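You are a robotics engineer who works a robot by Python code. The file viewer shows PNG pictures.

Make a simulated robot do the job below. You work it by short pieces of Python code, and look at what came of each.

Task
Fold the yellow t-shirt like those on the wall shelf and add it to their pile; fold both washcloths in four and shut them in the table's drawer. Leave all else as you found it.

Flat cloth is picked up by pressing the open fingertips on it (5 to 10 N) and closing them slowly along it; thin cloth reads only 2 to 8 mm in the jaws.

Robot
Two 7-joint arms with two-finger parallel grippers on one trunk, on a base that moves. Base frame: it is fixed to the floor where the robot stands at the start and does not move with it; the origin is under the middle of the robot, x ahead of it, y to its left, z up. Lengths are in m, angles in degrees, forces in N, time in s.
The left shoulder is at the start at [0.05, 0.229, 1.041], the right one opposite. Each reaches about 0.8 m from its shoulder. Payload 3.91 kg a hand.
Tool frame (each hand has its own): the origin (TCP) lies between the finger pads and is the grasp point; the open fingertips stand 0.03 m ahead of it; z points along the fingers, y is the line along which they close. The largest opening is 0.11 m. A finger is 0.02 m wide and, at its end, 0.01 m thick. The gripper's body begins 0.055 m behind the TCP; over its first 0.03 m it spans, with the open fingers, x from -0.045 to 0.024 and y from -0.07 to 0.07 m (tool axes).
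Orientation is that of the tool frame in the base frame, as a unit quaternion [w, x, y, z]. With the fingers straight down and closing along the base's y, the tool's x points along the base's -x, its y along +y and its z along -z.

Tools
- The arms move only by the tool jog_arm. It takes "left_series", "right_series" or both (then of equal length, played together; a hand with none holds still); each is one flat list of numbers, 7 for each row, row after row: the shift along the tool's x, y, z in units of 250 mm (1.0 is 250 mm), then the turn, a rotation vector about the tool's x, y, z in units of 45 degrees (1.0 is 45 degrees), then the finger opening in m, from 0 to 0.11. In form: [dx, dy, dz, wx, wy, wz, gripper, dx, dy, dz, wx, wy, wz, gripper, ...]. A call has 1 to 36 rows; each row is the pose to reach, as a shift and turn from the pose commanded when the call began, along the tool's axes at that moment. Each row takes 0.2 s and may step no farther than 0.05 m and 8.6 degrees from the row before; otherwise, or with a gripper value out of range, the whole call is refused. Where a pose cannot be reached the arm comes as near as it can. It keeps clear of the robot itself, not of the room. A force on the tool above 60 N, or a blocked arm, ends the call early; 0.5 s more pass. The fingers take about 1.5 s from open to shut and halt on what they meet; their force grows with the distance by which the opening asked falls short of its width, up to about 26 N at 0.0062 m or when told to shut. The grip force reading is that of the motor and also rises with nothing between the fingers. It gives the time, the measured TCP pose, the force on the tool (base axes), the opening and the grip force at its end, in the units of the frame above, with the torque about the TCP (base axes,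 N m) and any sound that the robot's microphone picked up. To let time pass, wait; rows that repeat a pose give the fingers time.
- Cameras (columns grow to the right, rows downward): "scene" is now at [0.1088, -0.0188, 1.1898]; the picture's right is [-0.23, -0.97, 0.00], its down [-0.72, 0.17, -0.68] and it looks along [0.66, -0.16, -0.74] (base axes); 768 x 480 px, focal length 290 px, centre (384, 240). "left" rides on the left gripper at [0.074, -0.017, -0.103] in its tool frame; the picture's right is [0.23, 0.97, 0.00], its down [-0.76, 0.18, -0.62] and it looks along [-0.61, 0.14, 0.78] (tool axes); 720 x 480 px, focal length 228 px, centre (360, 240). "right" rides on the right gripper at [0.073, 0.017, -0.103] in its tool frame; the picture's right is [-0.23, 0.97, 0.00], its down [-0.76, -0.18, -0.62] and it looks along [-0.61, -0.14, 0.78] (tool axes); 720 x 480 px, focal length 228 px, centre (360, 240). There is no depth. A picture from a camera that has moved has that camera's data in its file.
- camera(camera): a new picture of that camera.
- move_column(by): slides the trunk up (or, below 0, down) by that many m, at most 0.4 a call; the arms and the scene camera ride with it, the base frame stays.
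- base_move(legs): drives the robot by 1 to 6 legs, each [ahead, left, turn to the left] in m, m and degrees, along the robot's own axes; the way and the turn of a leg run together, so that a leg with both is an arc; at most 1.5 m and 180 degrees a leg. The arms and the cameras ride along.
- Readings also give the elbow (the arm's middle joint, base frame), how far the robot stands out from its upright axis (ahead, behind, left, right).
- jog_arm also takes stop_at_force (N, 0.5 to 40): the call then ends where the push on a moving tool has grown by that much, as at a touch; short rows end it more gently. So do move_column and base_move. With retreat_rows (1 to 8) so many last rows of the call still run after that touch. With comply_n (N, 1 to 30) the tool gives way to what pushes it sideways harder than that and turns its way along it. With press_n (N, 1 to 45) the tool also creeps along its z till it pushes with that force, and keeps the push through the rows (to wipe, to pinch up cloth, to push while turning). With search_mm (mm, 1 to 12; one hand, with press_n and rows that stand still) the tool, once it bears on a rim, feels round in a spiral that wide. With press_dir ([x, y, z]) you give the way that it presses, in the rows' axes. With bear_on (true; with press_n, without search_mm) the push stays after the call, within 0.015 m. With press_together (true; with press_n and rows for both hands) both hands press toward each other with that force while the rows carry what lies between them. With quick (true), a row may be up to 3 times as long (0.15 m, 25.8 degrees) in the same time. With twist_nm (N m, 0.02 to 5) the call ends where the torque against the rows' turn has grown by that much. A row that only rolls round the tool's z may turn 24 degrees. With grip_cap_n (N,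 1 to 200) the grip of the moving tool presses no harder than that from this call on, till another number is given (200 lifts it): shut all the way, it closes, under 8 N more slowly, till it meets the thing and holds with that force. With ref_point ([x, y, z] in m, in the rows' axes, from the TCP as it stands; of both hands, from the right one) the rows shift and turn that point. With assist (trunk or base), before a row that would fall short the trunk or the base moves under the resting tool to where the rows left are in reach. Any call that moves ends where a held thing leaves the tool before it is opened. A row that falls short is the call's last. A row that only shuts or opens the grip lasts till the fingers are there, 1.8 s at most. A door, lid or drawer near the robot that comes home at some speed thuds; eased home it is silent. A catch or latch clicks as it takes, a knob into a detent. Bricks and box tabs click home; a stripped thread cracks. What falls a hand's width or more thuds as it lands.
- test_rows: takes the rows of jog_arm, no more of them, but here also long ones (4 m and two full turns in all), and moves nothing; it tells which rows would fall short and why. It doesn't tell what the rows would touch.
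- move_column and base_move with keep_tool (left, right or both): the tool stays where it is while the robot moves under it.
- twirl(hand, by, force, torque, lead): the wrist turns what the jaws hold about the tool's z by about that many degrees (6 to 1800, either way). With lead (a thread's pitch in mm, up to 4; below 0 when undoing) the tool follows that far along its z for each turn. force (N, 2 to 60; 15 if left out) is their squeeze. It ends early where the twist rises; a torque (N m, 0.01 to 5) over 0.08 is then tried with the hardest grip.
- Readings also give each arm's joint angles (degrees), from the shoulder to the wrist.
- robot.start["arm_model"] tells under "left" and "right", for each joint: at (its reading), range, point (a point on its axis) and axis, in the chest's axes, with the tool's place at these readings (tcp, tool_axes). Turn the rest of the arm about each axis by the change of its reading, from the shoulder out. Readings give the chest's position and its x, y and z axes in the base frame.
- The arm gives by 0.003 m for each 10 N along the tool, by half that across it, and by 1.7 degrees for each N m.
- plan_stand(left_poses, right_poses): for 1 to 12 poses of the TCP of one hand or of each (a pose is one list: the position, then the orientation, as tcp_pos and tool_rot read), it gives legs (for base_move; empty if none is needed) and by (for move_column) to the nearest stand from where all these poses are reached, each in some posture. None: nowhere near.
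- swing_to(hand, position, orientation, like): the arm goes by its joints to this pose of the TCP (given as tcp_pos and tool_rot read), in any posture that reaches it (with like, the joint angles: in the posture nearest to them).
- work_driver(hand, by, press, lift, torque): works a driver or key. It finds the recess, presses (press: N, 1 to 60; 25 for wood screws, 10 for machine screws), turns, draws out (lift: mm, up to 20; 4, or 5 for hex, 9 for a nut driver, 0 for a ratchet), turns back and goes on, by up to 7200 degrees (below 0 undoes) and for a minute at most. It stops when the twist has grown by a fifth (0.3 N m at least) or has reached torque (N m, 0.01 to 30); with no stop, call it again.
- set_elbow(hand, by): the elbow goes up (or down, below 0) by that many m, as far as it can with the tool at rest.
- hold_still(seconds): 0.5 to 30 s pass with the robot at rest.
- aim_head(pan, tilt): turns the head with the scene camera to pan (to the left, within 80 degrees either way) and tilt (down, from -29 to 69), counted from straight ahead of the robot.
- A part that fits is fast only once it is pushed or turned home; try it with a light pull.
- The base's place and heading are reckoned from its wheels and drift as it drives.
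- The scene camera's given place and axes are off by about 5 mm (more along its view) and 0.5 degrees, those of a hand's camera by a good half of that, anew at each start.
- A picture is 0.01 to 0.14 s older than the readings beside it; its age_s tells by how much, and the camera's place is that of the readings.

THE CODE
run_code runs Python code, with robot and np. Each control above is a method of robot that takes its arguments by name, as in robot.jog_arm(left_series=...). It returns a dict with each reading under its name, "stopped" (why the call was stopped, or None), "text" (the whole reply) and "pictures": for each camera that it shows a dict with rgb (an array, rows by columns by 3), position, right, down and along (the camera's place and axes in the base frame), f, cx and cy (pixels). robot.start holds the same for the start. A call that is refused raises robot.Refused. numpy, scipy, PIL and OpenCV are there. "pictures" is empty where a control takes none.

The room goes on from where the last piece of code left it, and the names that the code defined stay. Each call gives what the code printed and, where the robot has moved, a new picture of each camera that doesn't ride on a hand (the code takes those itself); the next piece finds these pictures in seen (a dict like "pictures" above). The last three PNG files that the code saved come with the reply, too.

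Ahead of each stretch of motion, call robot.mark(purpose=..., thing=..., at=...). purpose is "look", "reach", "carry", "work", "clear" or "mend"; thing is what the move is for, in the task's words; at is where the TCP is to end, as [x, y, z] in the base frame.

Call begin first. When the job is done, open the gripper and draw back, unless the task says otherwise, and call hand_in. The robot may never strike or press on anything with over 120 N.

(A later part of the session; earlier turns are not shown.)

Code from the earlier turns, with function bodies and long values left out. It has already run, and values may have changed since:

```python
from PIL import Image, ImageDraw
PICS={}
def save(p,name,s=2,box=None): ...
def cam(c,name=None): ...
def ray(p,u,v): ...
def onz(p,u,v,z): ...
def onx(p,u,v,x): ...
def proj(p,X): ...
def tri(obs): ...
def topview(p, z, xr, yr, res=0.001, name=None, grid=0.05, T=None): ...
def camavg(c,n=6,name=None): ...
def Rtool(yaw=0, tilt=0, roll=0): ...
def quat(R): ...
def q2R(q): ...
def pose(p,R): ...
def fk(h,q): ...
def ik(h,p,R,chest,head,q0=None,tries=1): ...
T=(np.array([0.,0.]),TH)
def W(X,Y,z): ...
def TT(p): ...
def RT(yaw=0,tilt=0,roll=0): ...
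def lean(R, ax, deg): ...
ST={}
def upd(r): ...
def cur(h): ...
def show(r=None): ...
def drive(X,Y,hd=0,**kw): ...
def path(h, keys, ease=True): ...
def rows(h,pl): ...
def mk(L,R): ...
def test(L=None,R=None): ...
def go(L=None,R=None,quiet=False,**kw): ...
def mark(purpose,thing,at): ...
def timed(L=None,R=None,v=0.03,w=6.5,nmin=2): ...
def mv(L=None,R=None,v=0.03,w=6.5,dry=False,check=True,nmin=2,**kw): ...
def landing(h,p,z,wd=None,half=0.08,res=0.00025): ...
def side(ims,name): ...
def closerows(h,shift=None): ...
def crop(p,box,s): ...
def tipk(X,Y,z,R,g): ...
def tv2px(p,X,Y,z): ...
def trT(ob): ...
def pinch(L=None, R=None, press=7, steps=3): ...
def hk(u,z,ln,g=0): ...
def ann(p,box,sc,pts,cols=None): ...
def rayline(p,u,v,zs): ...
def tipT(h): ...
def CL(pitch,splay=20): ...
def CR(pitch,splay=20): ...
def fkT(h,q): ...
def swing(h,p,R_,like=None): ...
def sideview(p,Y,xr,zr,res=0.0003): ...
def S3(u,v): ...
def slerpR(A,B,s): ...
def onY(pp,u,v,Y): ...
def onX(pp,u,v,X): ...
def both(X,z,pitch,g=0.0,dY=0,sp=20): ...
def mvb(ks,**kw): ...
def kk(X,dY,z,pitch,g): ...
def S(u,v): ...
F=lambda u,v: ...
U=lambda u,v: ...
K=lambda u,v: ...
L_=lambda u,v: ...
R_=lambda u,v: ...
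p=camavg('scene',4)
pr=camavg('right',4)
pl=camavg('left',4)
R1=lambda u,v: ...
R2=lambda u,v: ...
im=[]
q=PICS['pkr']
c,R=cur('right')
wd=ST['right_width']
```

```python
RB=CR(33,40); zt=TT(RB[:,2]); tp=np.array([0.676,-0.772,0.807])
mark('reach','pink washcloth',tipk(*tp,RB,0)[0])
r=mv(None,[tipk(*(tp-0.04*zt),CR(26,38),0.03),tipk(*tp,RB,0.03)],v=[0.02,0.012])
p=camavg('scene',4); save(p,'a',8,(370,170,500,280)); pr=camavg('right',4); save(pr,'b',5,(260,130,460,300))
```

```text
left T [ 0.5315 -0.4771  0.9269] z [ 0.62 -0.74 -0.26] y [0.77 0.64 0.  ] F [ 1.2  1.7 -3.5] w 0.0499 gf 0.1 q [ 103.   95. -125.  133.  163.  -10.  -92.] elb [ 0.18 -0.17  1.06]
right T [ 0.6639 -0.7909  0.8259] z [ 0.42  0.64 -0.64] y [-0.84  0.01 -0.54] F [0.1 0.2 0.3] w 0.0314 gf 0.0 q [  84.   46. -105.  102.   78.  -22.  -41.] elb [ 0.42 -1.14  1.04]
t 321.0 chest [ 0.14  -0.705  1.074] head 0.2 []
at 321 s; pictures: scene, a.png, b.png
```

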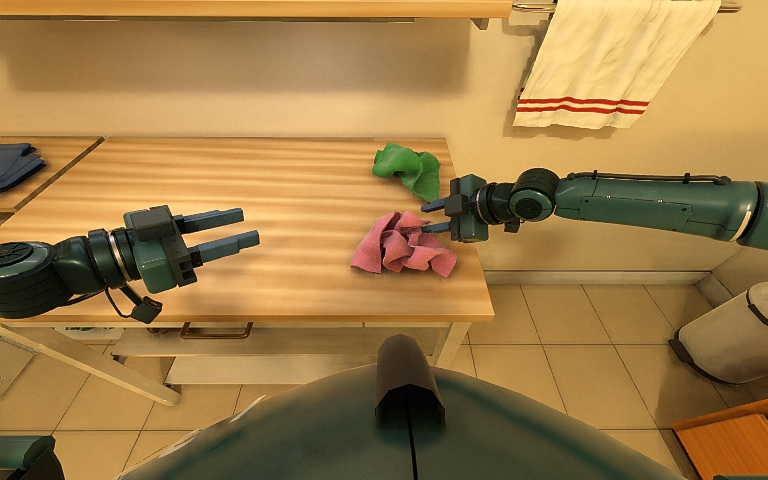

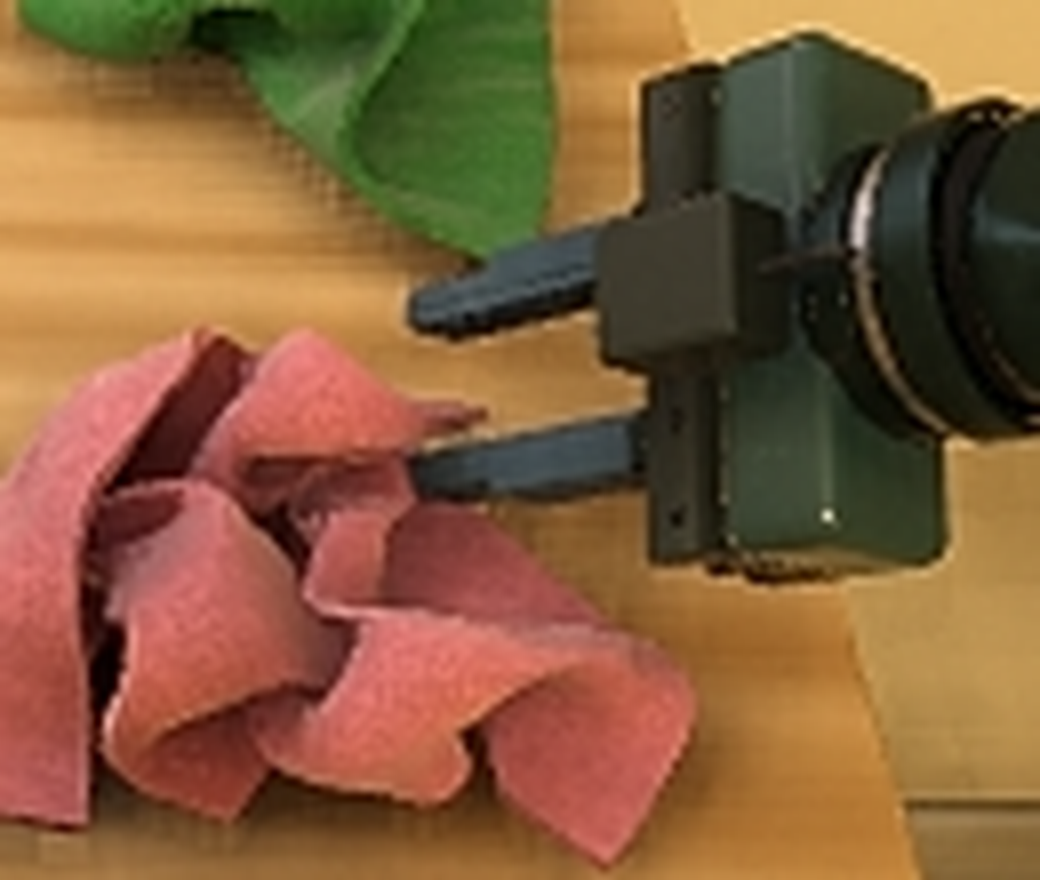

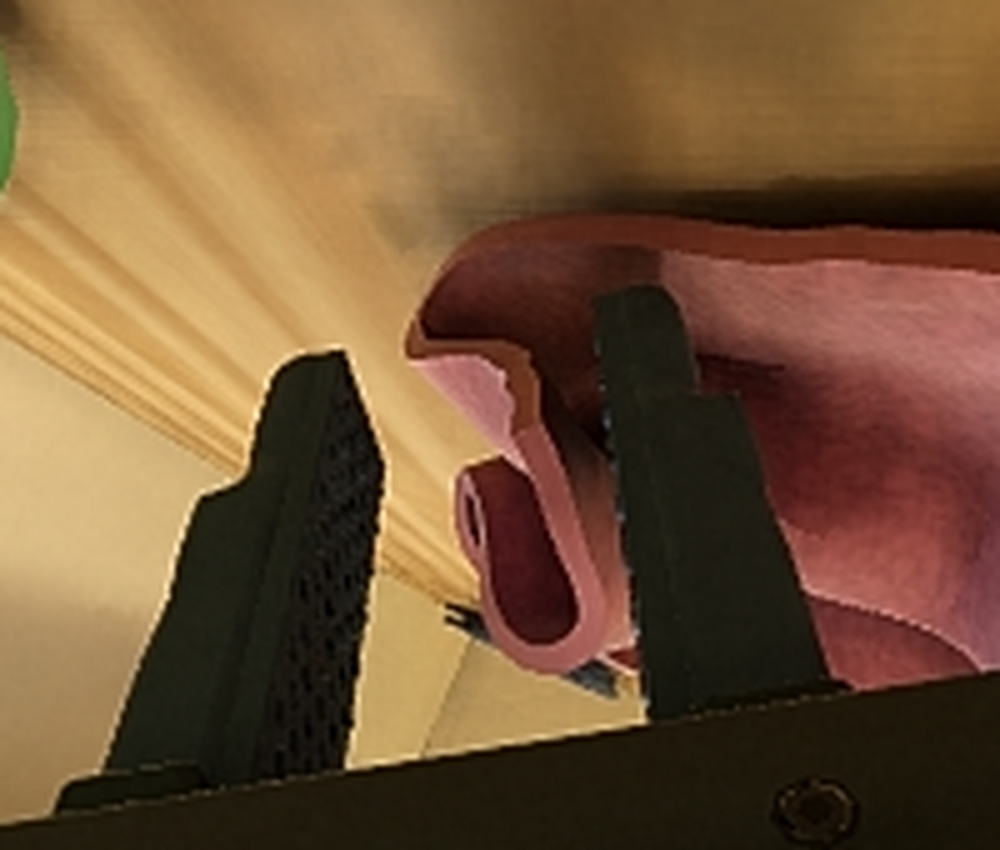

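```python
t1=tp+np.array([-0.001,0.007,0.001])
ks=[tipk(*(tp+(t1-tp)*s),RB,g) for s,g in [(0.5,0.03),(1,0.026),(1,0.016),(1,0.0),(1,0.0)]]
r=go(None,ks)
p=camavg('scene',4); save(p,'a',8,(370,170,500,280)); pr=camavg('right',4); save(pr,'b',5,(260,130,460,300))
```

```text
left T [ 0.5315 -0.4771  0.927 ] z [ 0.62 -0.74 -0.26] y [0.77 0.64 0.  ] F [ 1.2  1.7 -3.2] w 0.0499 gf 0.0 q [ 103.   95. -125.  133.  163.  -10.  -92.] elb [ 0.18 -0.17  1.06]
right T [ 0.6621 -0.7845  0.8273] z [ 0.42  0.64 -0.64] y [-0.84 -0.   -0.54] F [0.2 0.1 0.3] w 0.0026 gf 25.8 q [  84.   46. -105.  103.   77.  -23.  -40.] elb [ 0.42 -1.14  1.04]
t 323.0 chest [ 0.14  -0.705  1.074] head 0.2 []
at 323 s; pictures: scene, a.png, b.png
```

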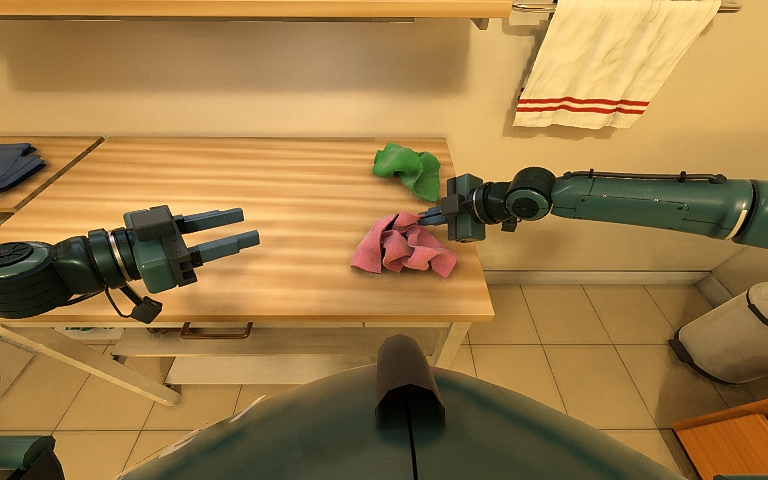

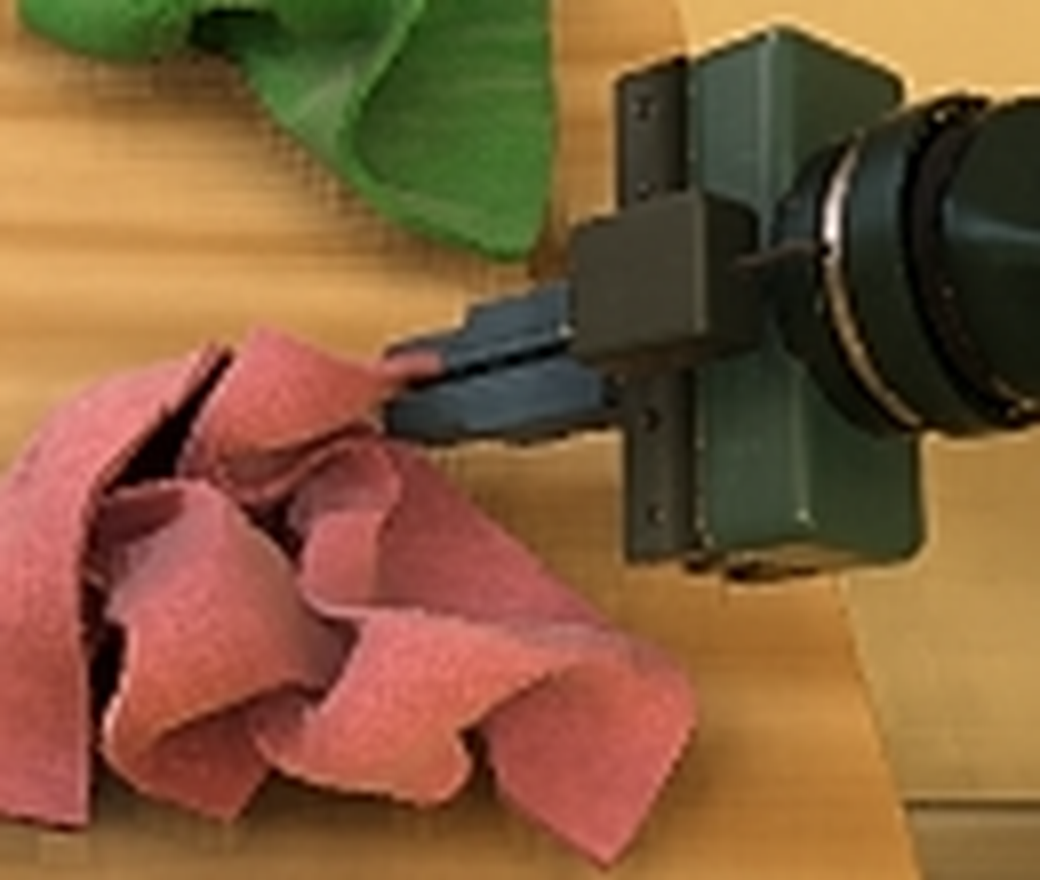

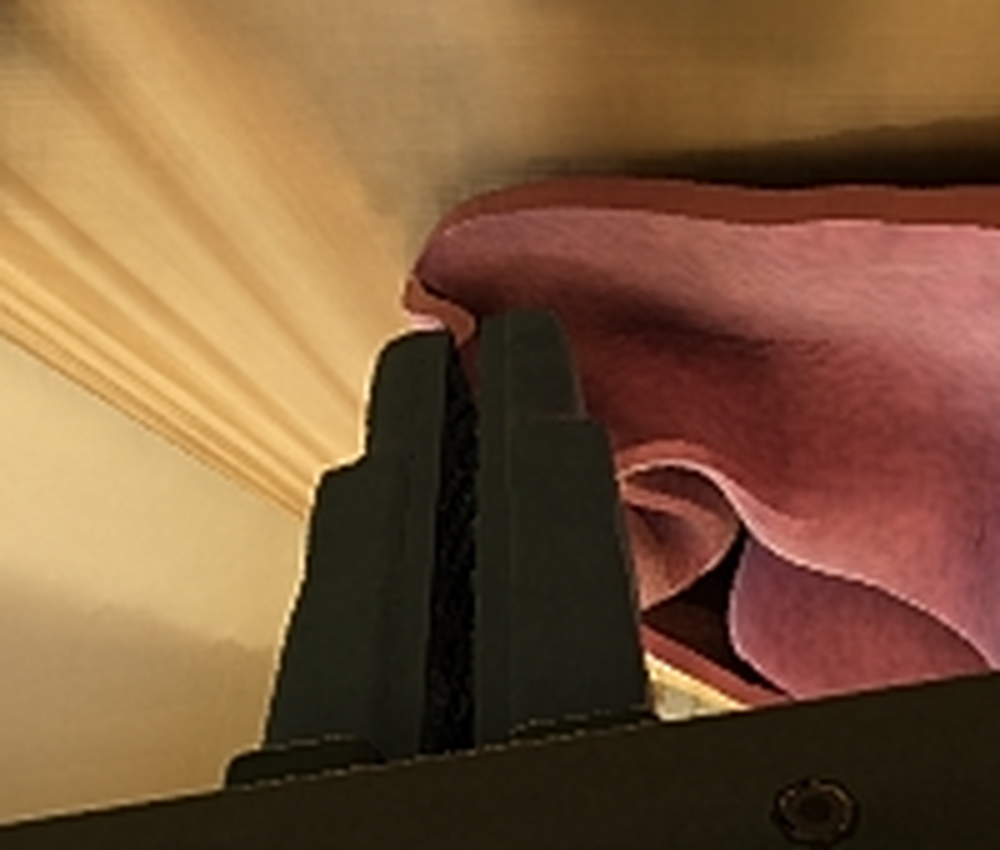

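```python
ks=[tipk(0.668,-0.765,0.87,CR(28,28),0),tipk(0.635,-0.735,1.0,CR(20,16),0),tipk(0.60,-0.69,1.18,CR(18,10),0)]
mv(None,ks,v=[0.016,0.025,0.028],dry=True)
mark('work','pink washcloth',ks[-1][0])
r=mv(None,ks,v=[0.016,0.025,0.028])
p=camavg('scene',4); save(p,'s',2); pl=camavg('left',4); save(pl,'l',1.5); pr=camavg('right',4); save(pr,'r',1.5)
```

```text
ok 18 rows
left T [ 0.5318 -0.4772  0.9271] z [ 0.62 -0.74 -0.26] y [0.77 0.64 0.  ] F [ 1.2  1.7 -3.4] w 0.0499 gf 0.1 q [ 102.   95. -124.  133.  163.  -10.  -92.] elb [ 0.18 -0.17  1.06]
right T [ 0.5904 -0.6958  1.209 ] z [ 0.3   0.18 -0.94] y [-0.95 -0.01 -0.31] F [ 0.1 -0.  -0.1] w 0.0026 gf 26.5 q [130.  13. -86.  75. 113. -94. -24.] elb [ 0.43 -0.99  1.27]
t 327.2 chest [ 0.14  -0.705  1.073] head 0.2 []
at 330 s; pictures: scene, s.png, l.png, r.png
```

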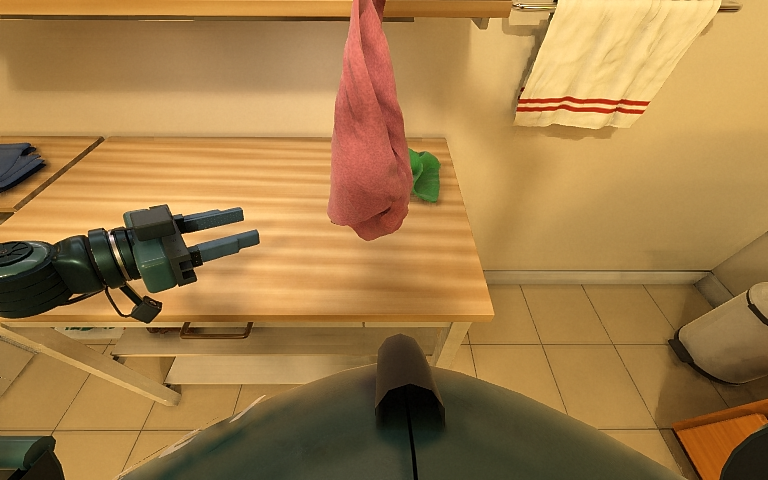

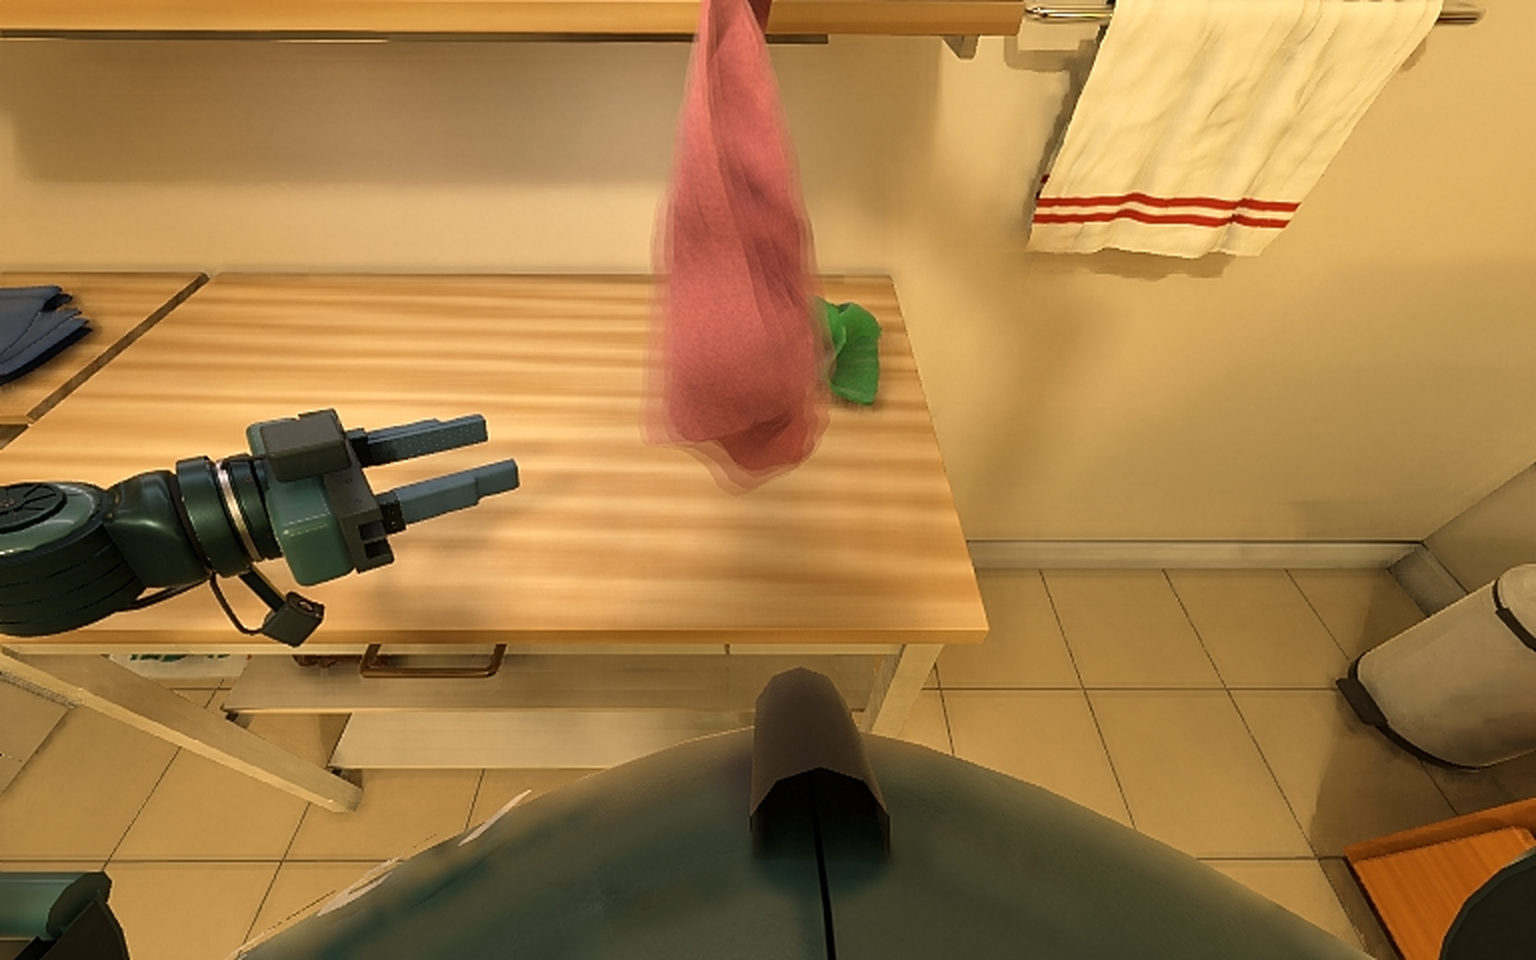

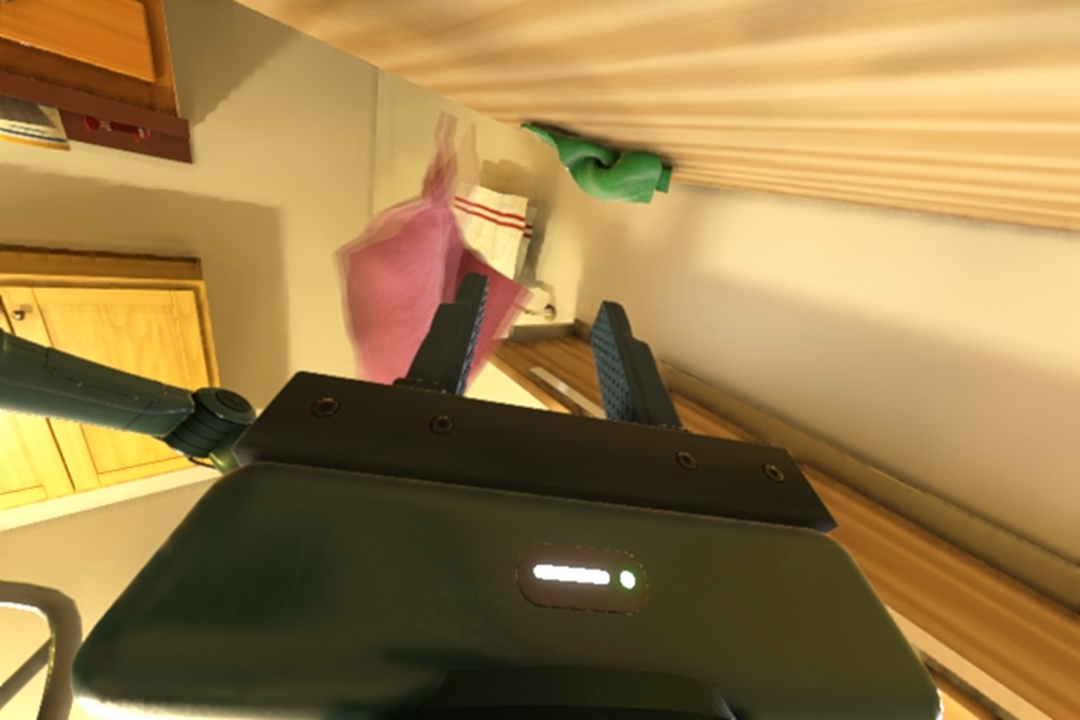

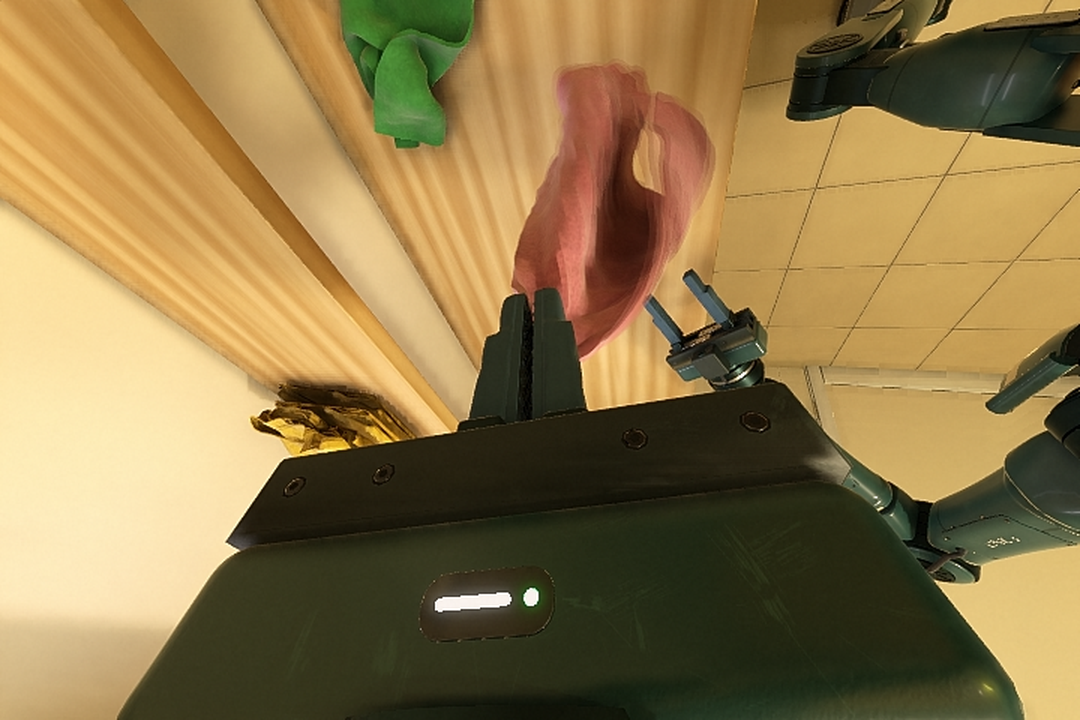

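```python
r=upd(robot.hold_still(seconds=2))
p=cam('scene'); pl=cam('left'); pr=cam('right')
save(p,'s',4,(280,0,480,260)); save(pl,'l',4,(190,50,400,290)); save(pr,'r',4,(300,20,520,270))
```

```text
at 335 s; pictures: scene, s.png, l.png, r.png
```

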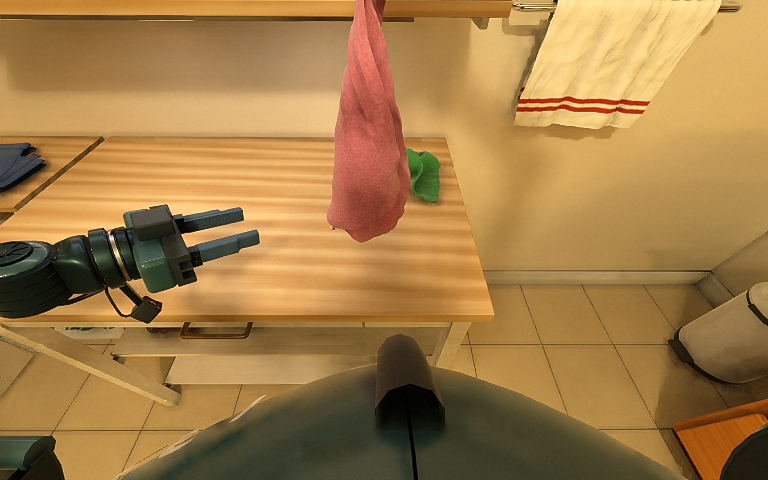

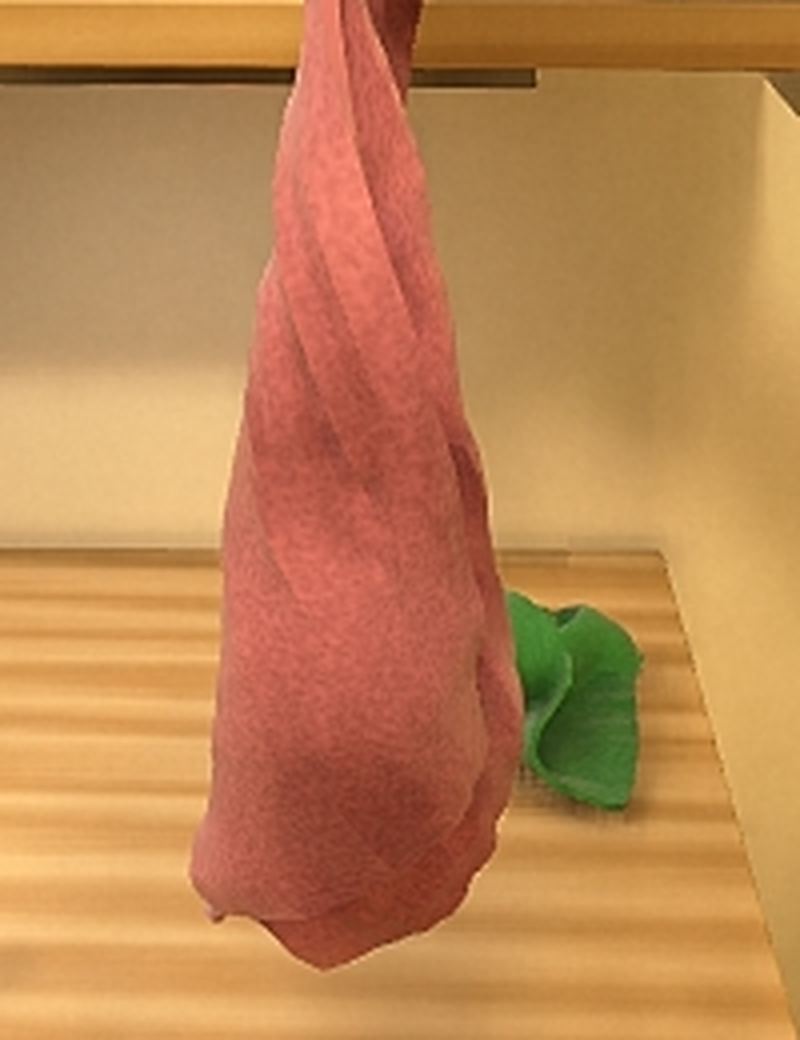

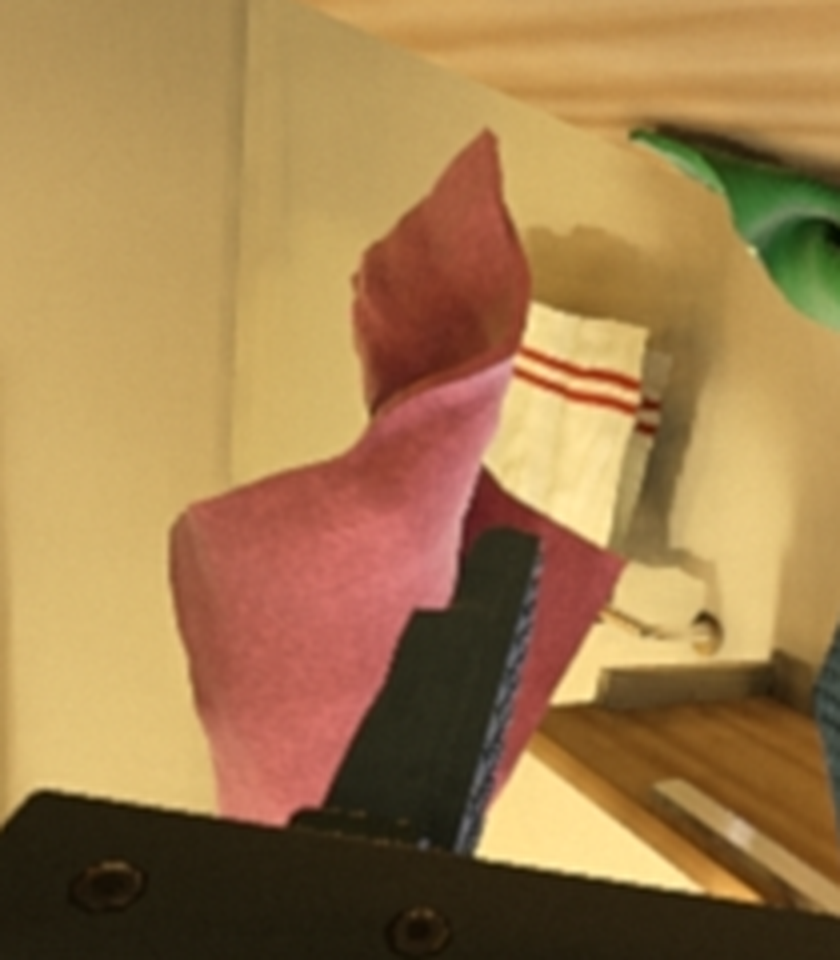

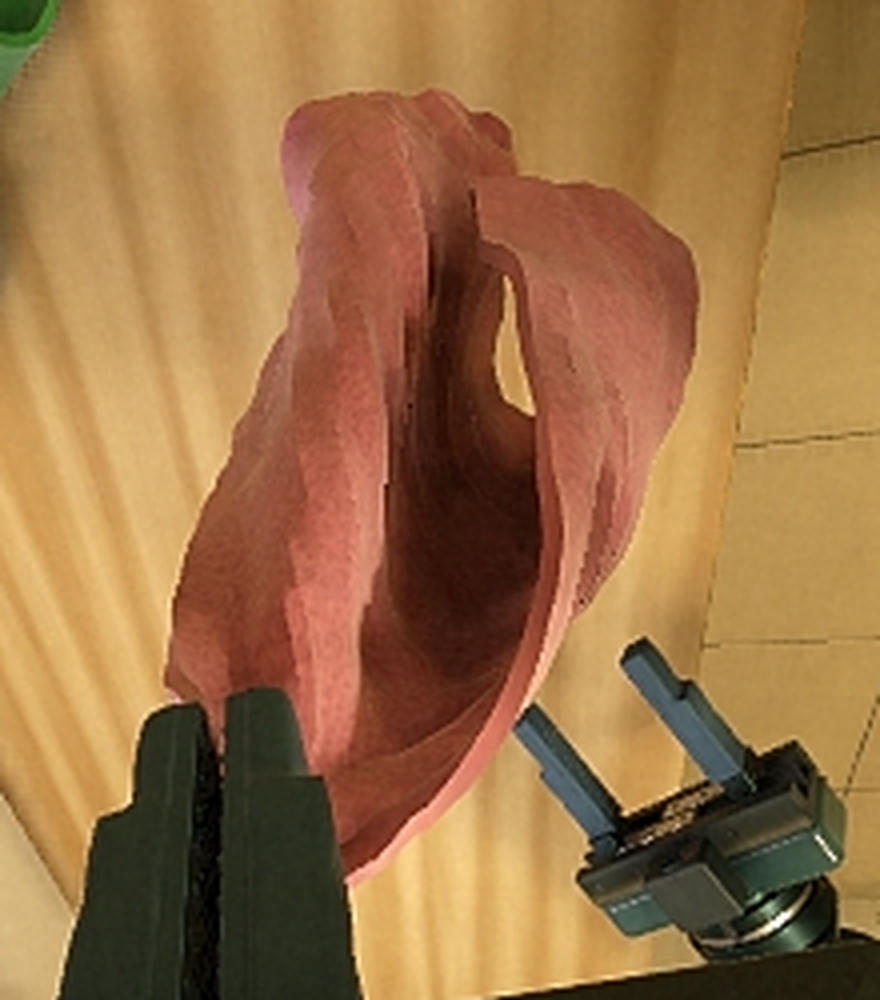

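```python
g=tipT('right'); print('grip',g)
Sx=lambda u,v:(p,280+u/4,v/4); Lx=lambda u,v:(pl,190+u/4,50+v/4); Rx=lambda u,v:(pr,300+u/4,20+v/4)
def along(ob,ss):
    o,d=ray(*ob)
    for s in ss:
        X=o+d*s; t=TT(X)
        print('  s %.2f'%s,np.round(t,3),'dist %.3f'%np.linalg.norm(t-g),'S',np.round((proj(p,X)-[280,0])*4),'L',np.round((proj(pl,X)-[190,50])*4),'R',np.round((proj(pr,X)-[300,20])*4))
print('C from left'); along(Lx(625,565),np.arange(0.26,0.42,0.02))
print('D from left'); along(Lx(488,128),np.arange(0.24,0.38,0.02))
print('A from right'); along(Rx(478,178),np.arange(0.34,0.46,0.02))
print('near bulge from left'); along(Lx(185,510),np.arange(0.2,0.32,0.02))
```

```text
grip [ 0.5995 -0.6904  1.1806]
C from left
  s 0.26 [ 0.614 -0.585  0.934] dist 0.268 S [115. 762.] L [625. 565.] R [419. 528.]
  s 0.28 [ 0.627 -0.599  0.938] dist 0.260 S [155. 733.] L [625. 565.] R [382. 503.]
  s 0.30 [ 0.64  -0.614  0.942] dist 0.254 S [194. 705.] L [625. 565.] R [343. 476.]
  s 0.32 [ 0.654 -0.628  0.946] dist 0.249 S [232. 678.] L [625. 565.] R [303. 448.]
  s 0.34 [ 0.667 -0.643  0.95 ] dist 0.245 S [270. 651.] L [625. 565.] R [260. 418.]
  s 0.36 [ 0.68  -0.657  0.954] dist 0.243 S [306. 625.] L [625. 565.] R [216. 387.]
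  s 0.38 [ 0.693 -0.672  0.958] dist 0.242 S [341. 600.] L [625. 565.] R [169. 354.]
  s 0.40 [ 0.707 -0.686  0.962] dist 0.243 S [376. 575.] L [625. 565.] R [119. 320.]
D from left
  s 0.24 [ 0.565 -0.6    0.845] dist 0.350 S [ 170. 1003.] L [488. 128.] R [559. 381.]
  s 0.26 [ 0.575 -0.617  0.841] dist 0.348 S [214. 990.] L [488. 128.] R [536. 340.]
  s 0.28 [ 0.585 -0.634  0.838] dist 0.347 S [256. 977.] L [488. 128.] R [513. 297.]
  s 0.30 [ 0.595 -0.651  0.835] dist 0.348 S [297. 965.] L [488. 128.] R [488. 253.]
  s 0.32 [ 0.605 -0.668  0.832] dist 0.349 S [337. 952.] L [488. 128.] R [463. 207.]
  s 0.34 [ 0.616 -0.685  0.829] dist 0.352 S [374. 941.] L [488. 128.] R [436. 159.]
  s 0.36 [ 0.626 -0.701  0.826] dist 0.356 S [411. 930.] L [488. 128.] R [408. 109.]
  s 0.38 [ 0.636 -0.718  0.823] dist 0.361 S [447. 919.] L [488. 128.] R [380.  57.]
A from right
  s 0.34 [ 0.585 -0.707  0.958] dist 0.223 S [425. 760.] L [326. 528.] R [478. 178.]
  s 0.36 [ 0.587 -0.702  0.939] dist 0.242 S [412. 797.] L [343. 476.] R [478. 178.]
  s 0.38 [ 0.589 -0.698  0.92 ] dist 0.261 S [400. 832.] L [360. 420.] R [478. 178.]
  s 0.40 [ 0.591 -0.693  0.9  ] dist 0.280 S [389. 864.] L [378. 361.] R [478. 178.]
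  s 0.42 [ 0.593 -0.688  0.881] dist 0.300 S [379. 895.] L [397. 298.] R [478. 178.]
  s 0.44 [ 0.596 -0.683  0.862] dist 0.319 S [369. 923.] L [418. 231.] R [478. 178.]
near bulge from left
  s 0.20 [ 0.501 -0.583  0.926] dist 0.294 S [ 54. 995.] L [185. 510.] R [723. 502.]
  s 0.22 [ 0.506 -0.602  0.93 ] dist 0.281 S [111. 973.] L [185. 510.] R [714. 461.]
  s 0.24 [ 0.512 -0.62   0.935] dist 0.270 S [167. 952.] L [185. 510.] R [705. 417.]
  s 0.26 [ 0.518 -0.639  0.939] dist 0.260 S [223. 930.] L [185. 510.] R [695. 368.]
  s 0.28 [ 0.524 -0.658  0.943] dist 0.251 S [278. 909.] L [185. 510.] R [684. 314.]
  s 0.30 [ 0.53  -0.676  0.948] dist 0.244 S [334. 887.] L [185. 510.] R [672. 255.]
at 335 s; pictures: none, as the robot has not moved
```

```python
RR1=lean(CR(18,10),'Z',50)
RL1=lean(CL(0,75),'Z',15)
kl=[tipk(0.59,-0.545,0.962,RL1,0.04)]; kr=[tipk(0.60,-0.69,1.18,RR1,0)]
mark('reach','pink washcloth',tipk(0.61,-0.63,0.95,RL1,0)[0])
r=mv(kl,kr,v=0.012,w=4.5)
r=upd(robot.hold_still(seconds=1.5))
p=cam('scene'); pl=cam('left'); pr=cam('right')
save(p,'s',4,(230,0,480,260)); save(pl,'l',1.5); save(pr,'r',1.5)
```

```text
left T [ 0.5826 -0.5169  0.97  ] z [ 0.25 -0.93 -0.26] y [0.97 0.26 0.  ] F [ 0.9  0.7 -3.8] w 0.0408 gf 0.1 q [ 88.  76. -98. 112. 163. -38. -86.] elb [ 0.28 -0.18  1.07]
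right T [ 0.598  -0.7001  1.208 ] z [ 0.07  0.34 -0.94] y [-0.61 -0.73 -0.31] F [ 0.1  0.1 -0.1] w 0.0026 gf 25.9 q [121.  14. -77.  67. 118. -99. -76.] elb [ 0.45 -0.99  1.24]
t 337.8 chest [ 0.14  -0.705  1.074] head 0.2 []
at 340 s; pictures: scene, s.png, l.png, r.png
```

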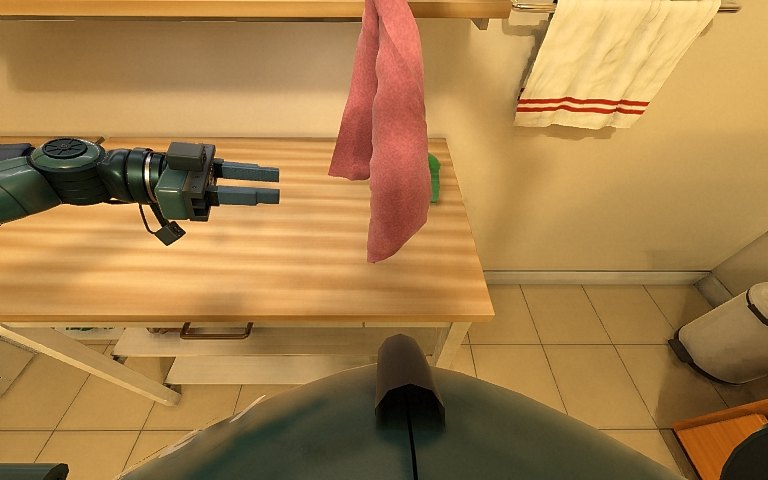

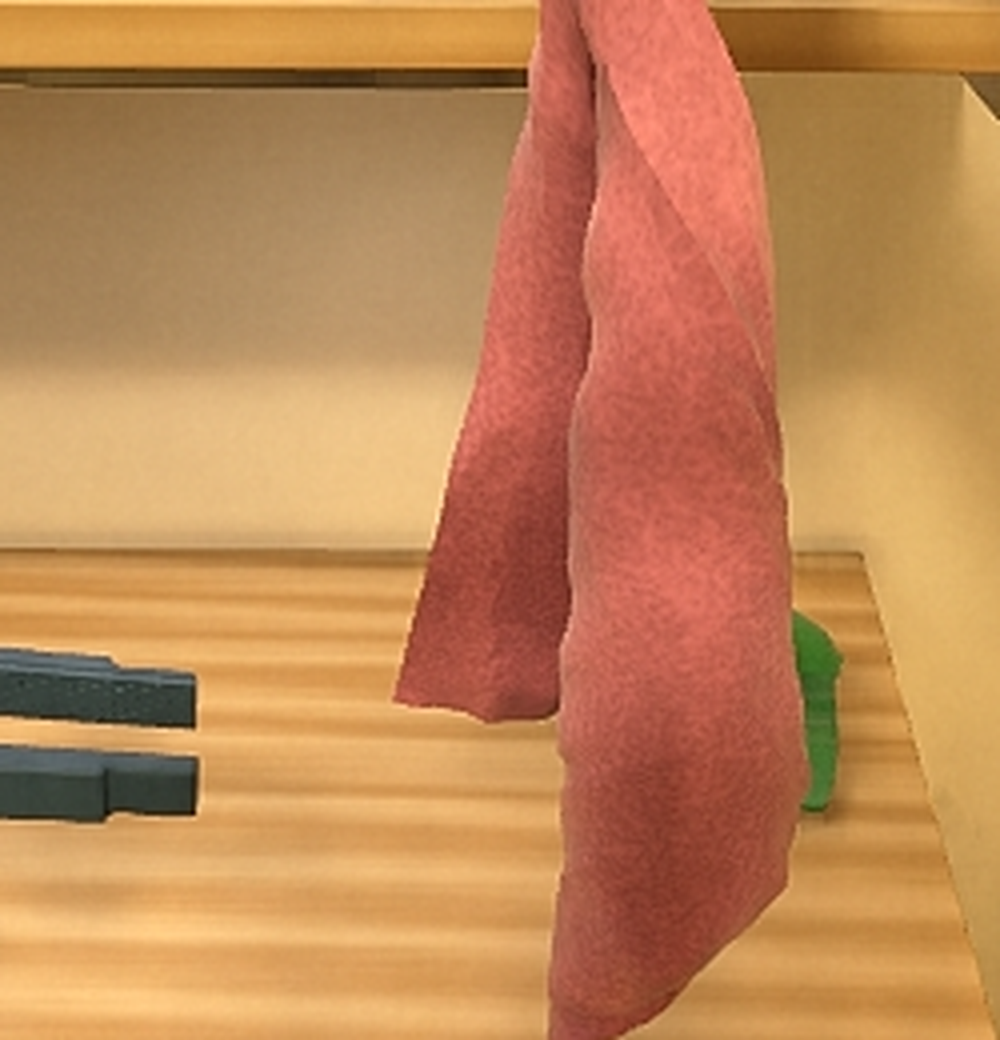

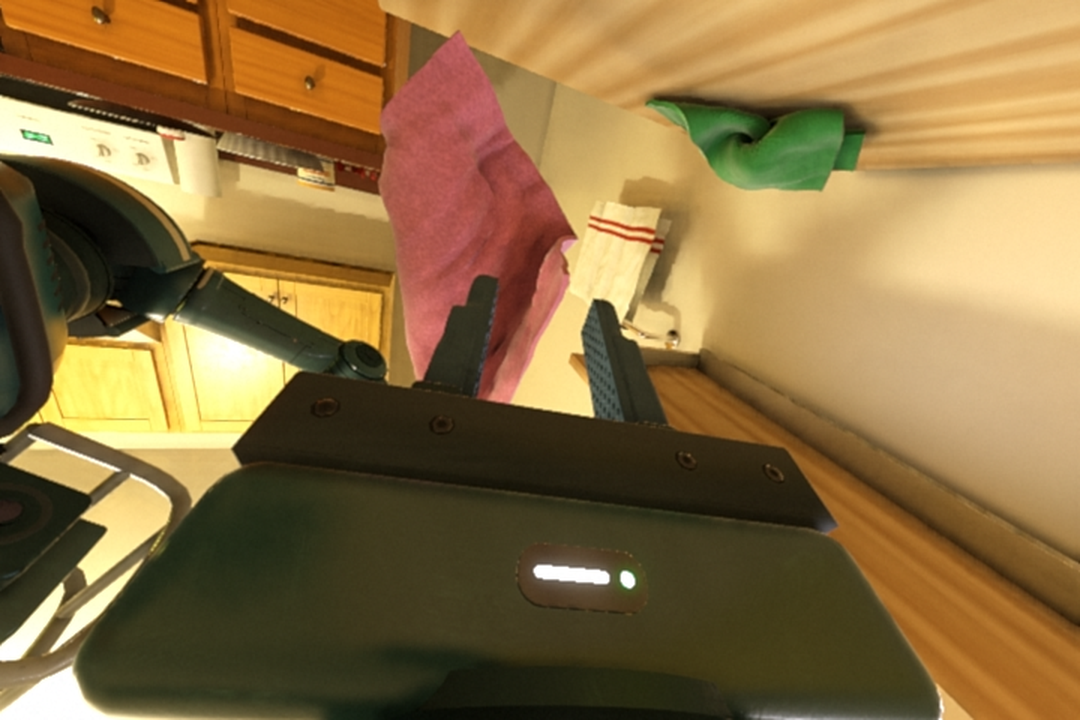

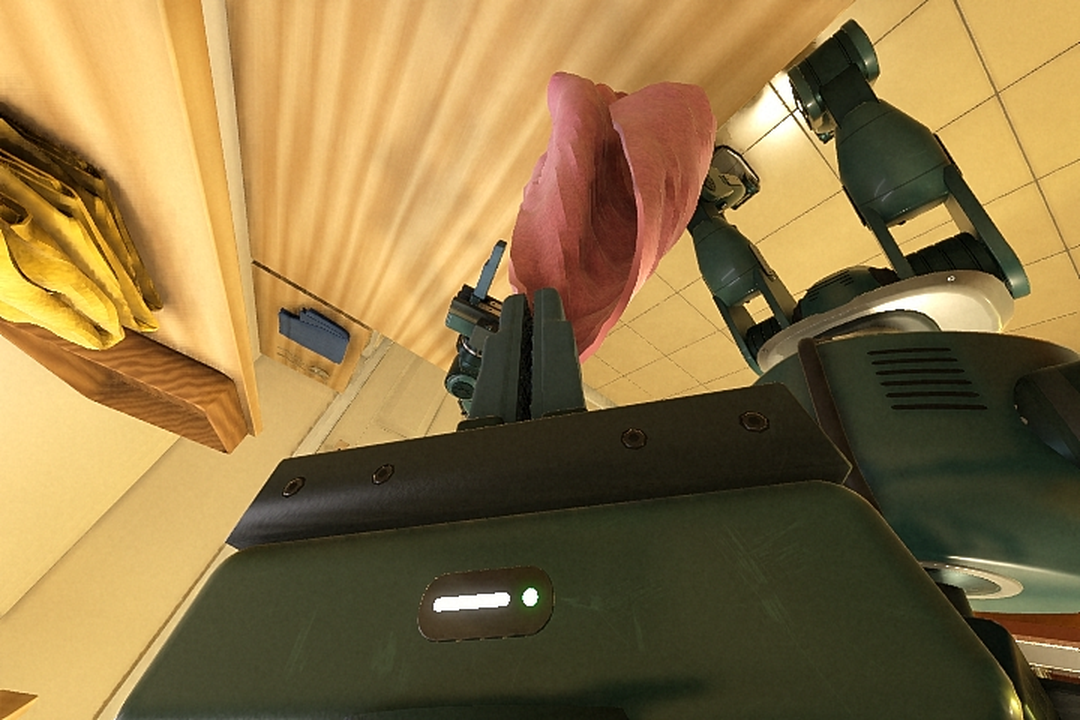

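```python
c,R=cur('left'); wd=ST['left_width']
for s in(-1,1): print([np.round(proj(p,c+R[:,2]*0.03+R[:,0]*a+R[:,1]*s*wd/2),1) for a in(-0.01,0.01)])
print('C',trT([(p,230+394/4,701/4),(pl,568/1.5,274/1.5)]))
print('edge kink',trT([(p,230+490/4,720/4),(pl,560/1.5,243/1.5)]))
ims=[]
for i in range(3):
    a=cam('scene'); b=cam('left'); print(a.get('age_s'))
    ims.append(Image.fromarray(a['rgb'][130:220,250:380]).resize((520,360),Image.BICUBIC)); ims.append(Image.fromarray(b['rgb'][130:250,310:430]).resize((360,360),Image.BICUBIC))
o=Image.new('RGB',(880,1080))
for i in range(3): o.paste(ims[2*i],(0,360*i)); o.paste(ims[2*i+1],(520,360*i))
o.save('m.png')
```

```text
[array([274.9, 188.7]), array([274.9, 200.1])]
[array([274.5, 172. ]), array([274.5, 183.2])]
C (array([ 0.6307, -0.6158,  0.9544]), [array([-0.6, -1.4]), array([-0.8, -2.2])])
edge kink (array([ 0.6362, -0.6524,  0.9399]), [array([-0.2, -0.6]), array([-0.4, -0.9])])
0.028
0.028
0.028
at 340 s; pictures: m.png
```

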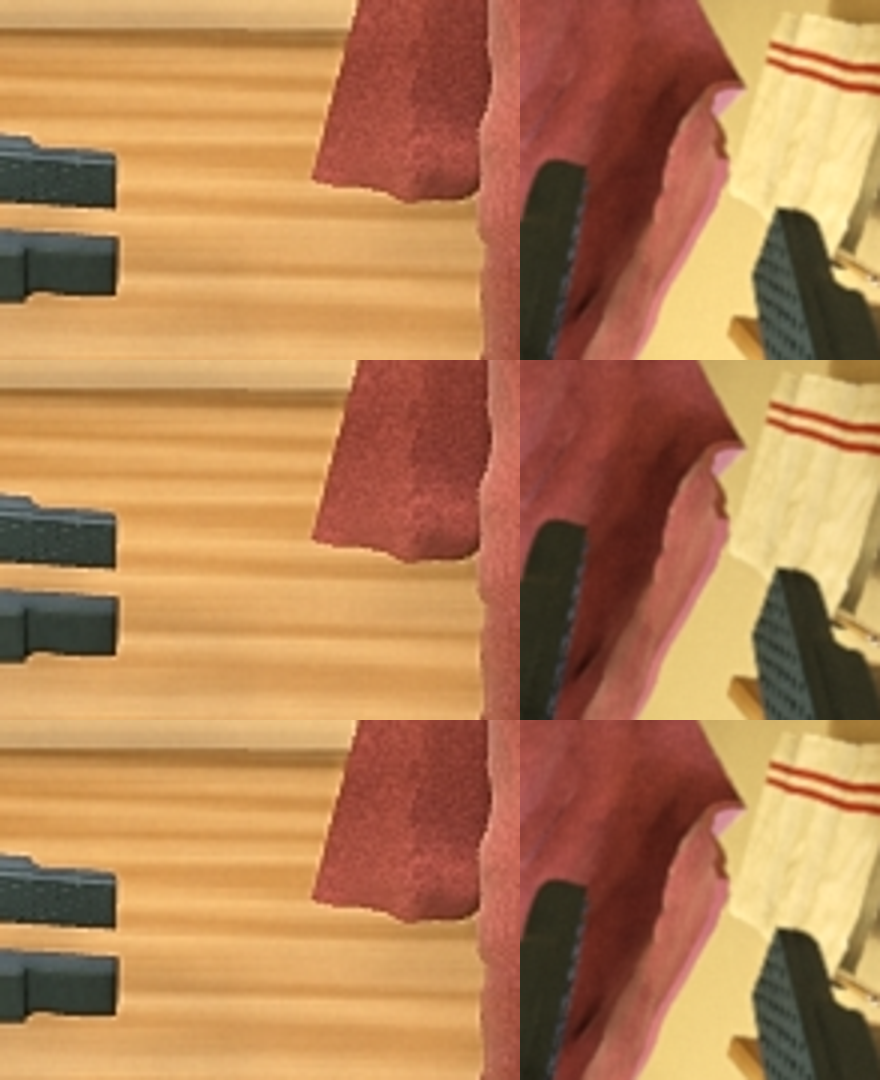

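```python
print(trT([(p,230+394/4-4.3,701/4+1.4),(pl,568/1.5,274/1.5)]))
RL2=lean(CL(0,78),'Z',10)
r=mv([tipk(0.619,-0.592,0.965,RL2,0.04),tipk(0.627,-0.638,0.957,RL2,0.036)],None,v=[0.02,0.014])
pl=cam('left'); p=cam('scene')
side([Image.fromarray(p['rgb'][100:240,270:430]).resize((640,560),Image.BICUBIC),Image.fromarray(pl['rgb'][130:270,290:450]).resize((640,560),Image.BICUBIC)],'m')
```

```text
(array([ 0.6278, -0.6094,  0.9536]), [array([-0.5, -1.3]), array([-0.8, -2.1])])
left T [ 0.6219 -0.6097  0.9636] z [ 0.17 -0.96 -0.2 ] y [ 0.99  0.17 -0.  ] F [ 1.   0.4 -3.7] w 0.0348 gf 0.2 q [ 71.  57. -78. 103. 151. -36. -76.] elb [ 0.37 -0.23  1.02]
right T [ 0.598  -0.7004  1.2082] z [ 0.07  0.34 -0.94] y [-0.62 -0.73 -0.31] F [ 0.2 -0.  -0.2] w 0.0026 gf 26.1 q [121.  14. -77.  67. 118. -99. -76.] elb [ 0.45 -0.99  1.24]
t 341.6 chest [ 0.14  -0.705  1.073] head 0.2 []
at 342 s; pictures: scene, m.png
```

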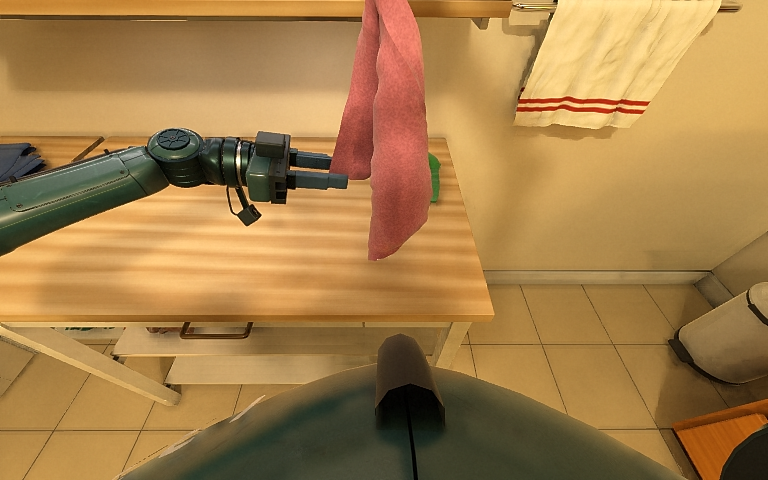

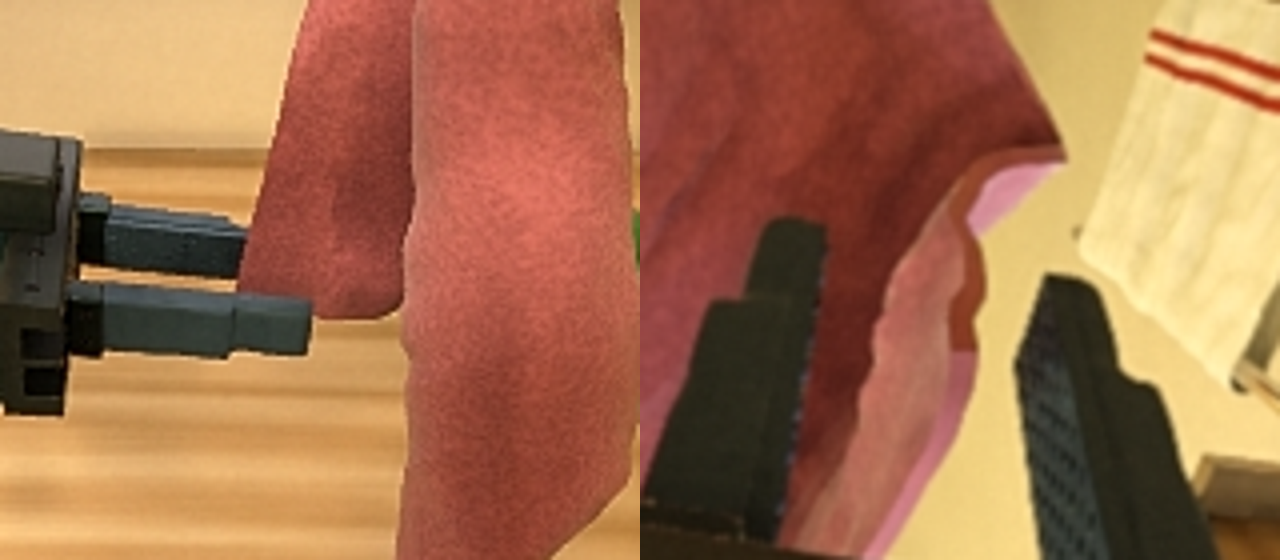

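```python
c,R=cur('left')
r=go([(c,R,0.02),(c,R,0.0),(c,R,0.0)],None)
RRs=lambda yaw,sp,pitch: lean(lean(RT(yaw),'X',sp),'Y',-pitch)
l0=tipT('left'); r0=tipT('right'); print(l0,r0,np.linalg.norm(l0-r0))
kl=[];kr=[]
for s,ang,zr in [(0.33,40,1.19),(0.66,66,1.16),(1.0,90,1.095)]:
    rr=np.array([0.60-0.06*s,-0.69-0.125*s,zr]); Lh=0.228
    ll=rr+np.array([0.027*(1-s),Lh*np.sin(np.radians(ang)),-Lh*np.cos(np.radians(ang))])
    kl.append(tipk(*ll,slerpR(RL2,CL(12,15),s),0)); kr.append(tipk(*rr,slerpR(RR1,RRs(188,35,12),s),0))
mv(kl,kr,v=0.022,w=5.5,dry=True)
```

```text
left T [ 0.6216 -0.6094  0.9637] z [ 0.17 -0.96 -0.2 ] y [ 0.98  0.17 -0.  ] F [ 1.1  0.2 -3.8] w 0.0031 gf 26.5 q [ 71.  57. -78. 103. 151. -36. -76.] elb [ 0.37 -0.23  1.02]
right T [ 0.5979 -0.7003  1.2081] z [ 0.07  0.34 -0.94] y [-0.62 -0.73 -0.31] F [ 0.3  0.  -0.1] w 0.0026 gf 25.9 q [121.  14. -77.  67. 118. -99. -76.] elb [ 0.45 -0.99  1.24]
t 343.1 chest [ 0.14  -0.705  1.073] head 0.2 []
[ 0.6268 -0.6383  0.9576] [ 0.5999 -0.6901  1.18  ] 0.2299109919602425
ok 13 rows
at 343 s; pictures: scene
```

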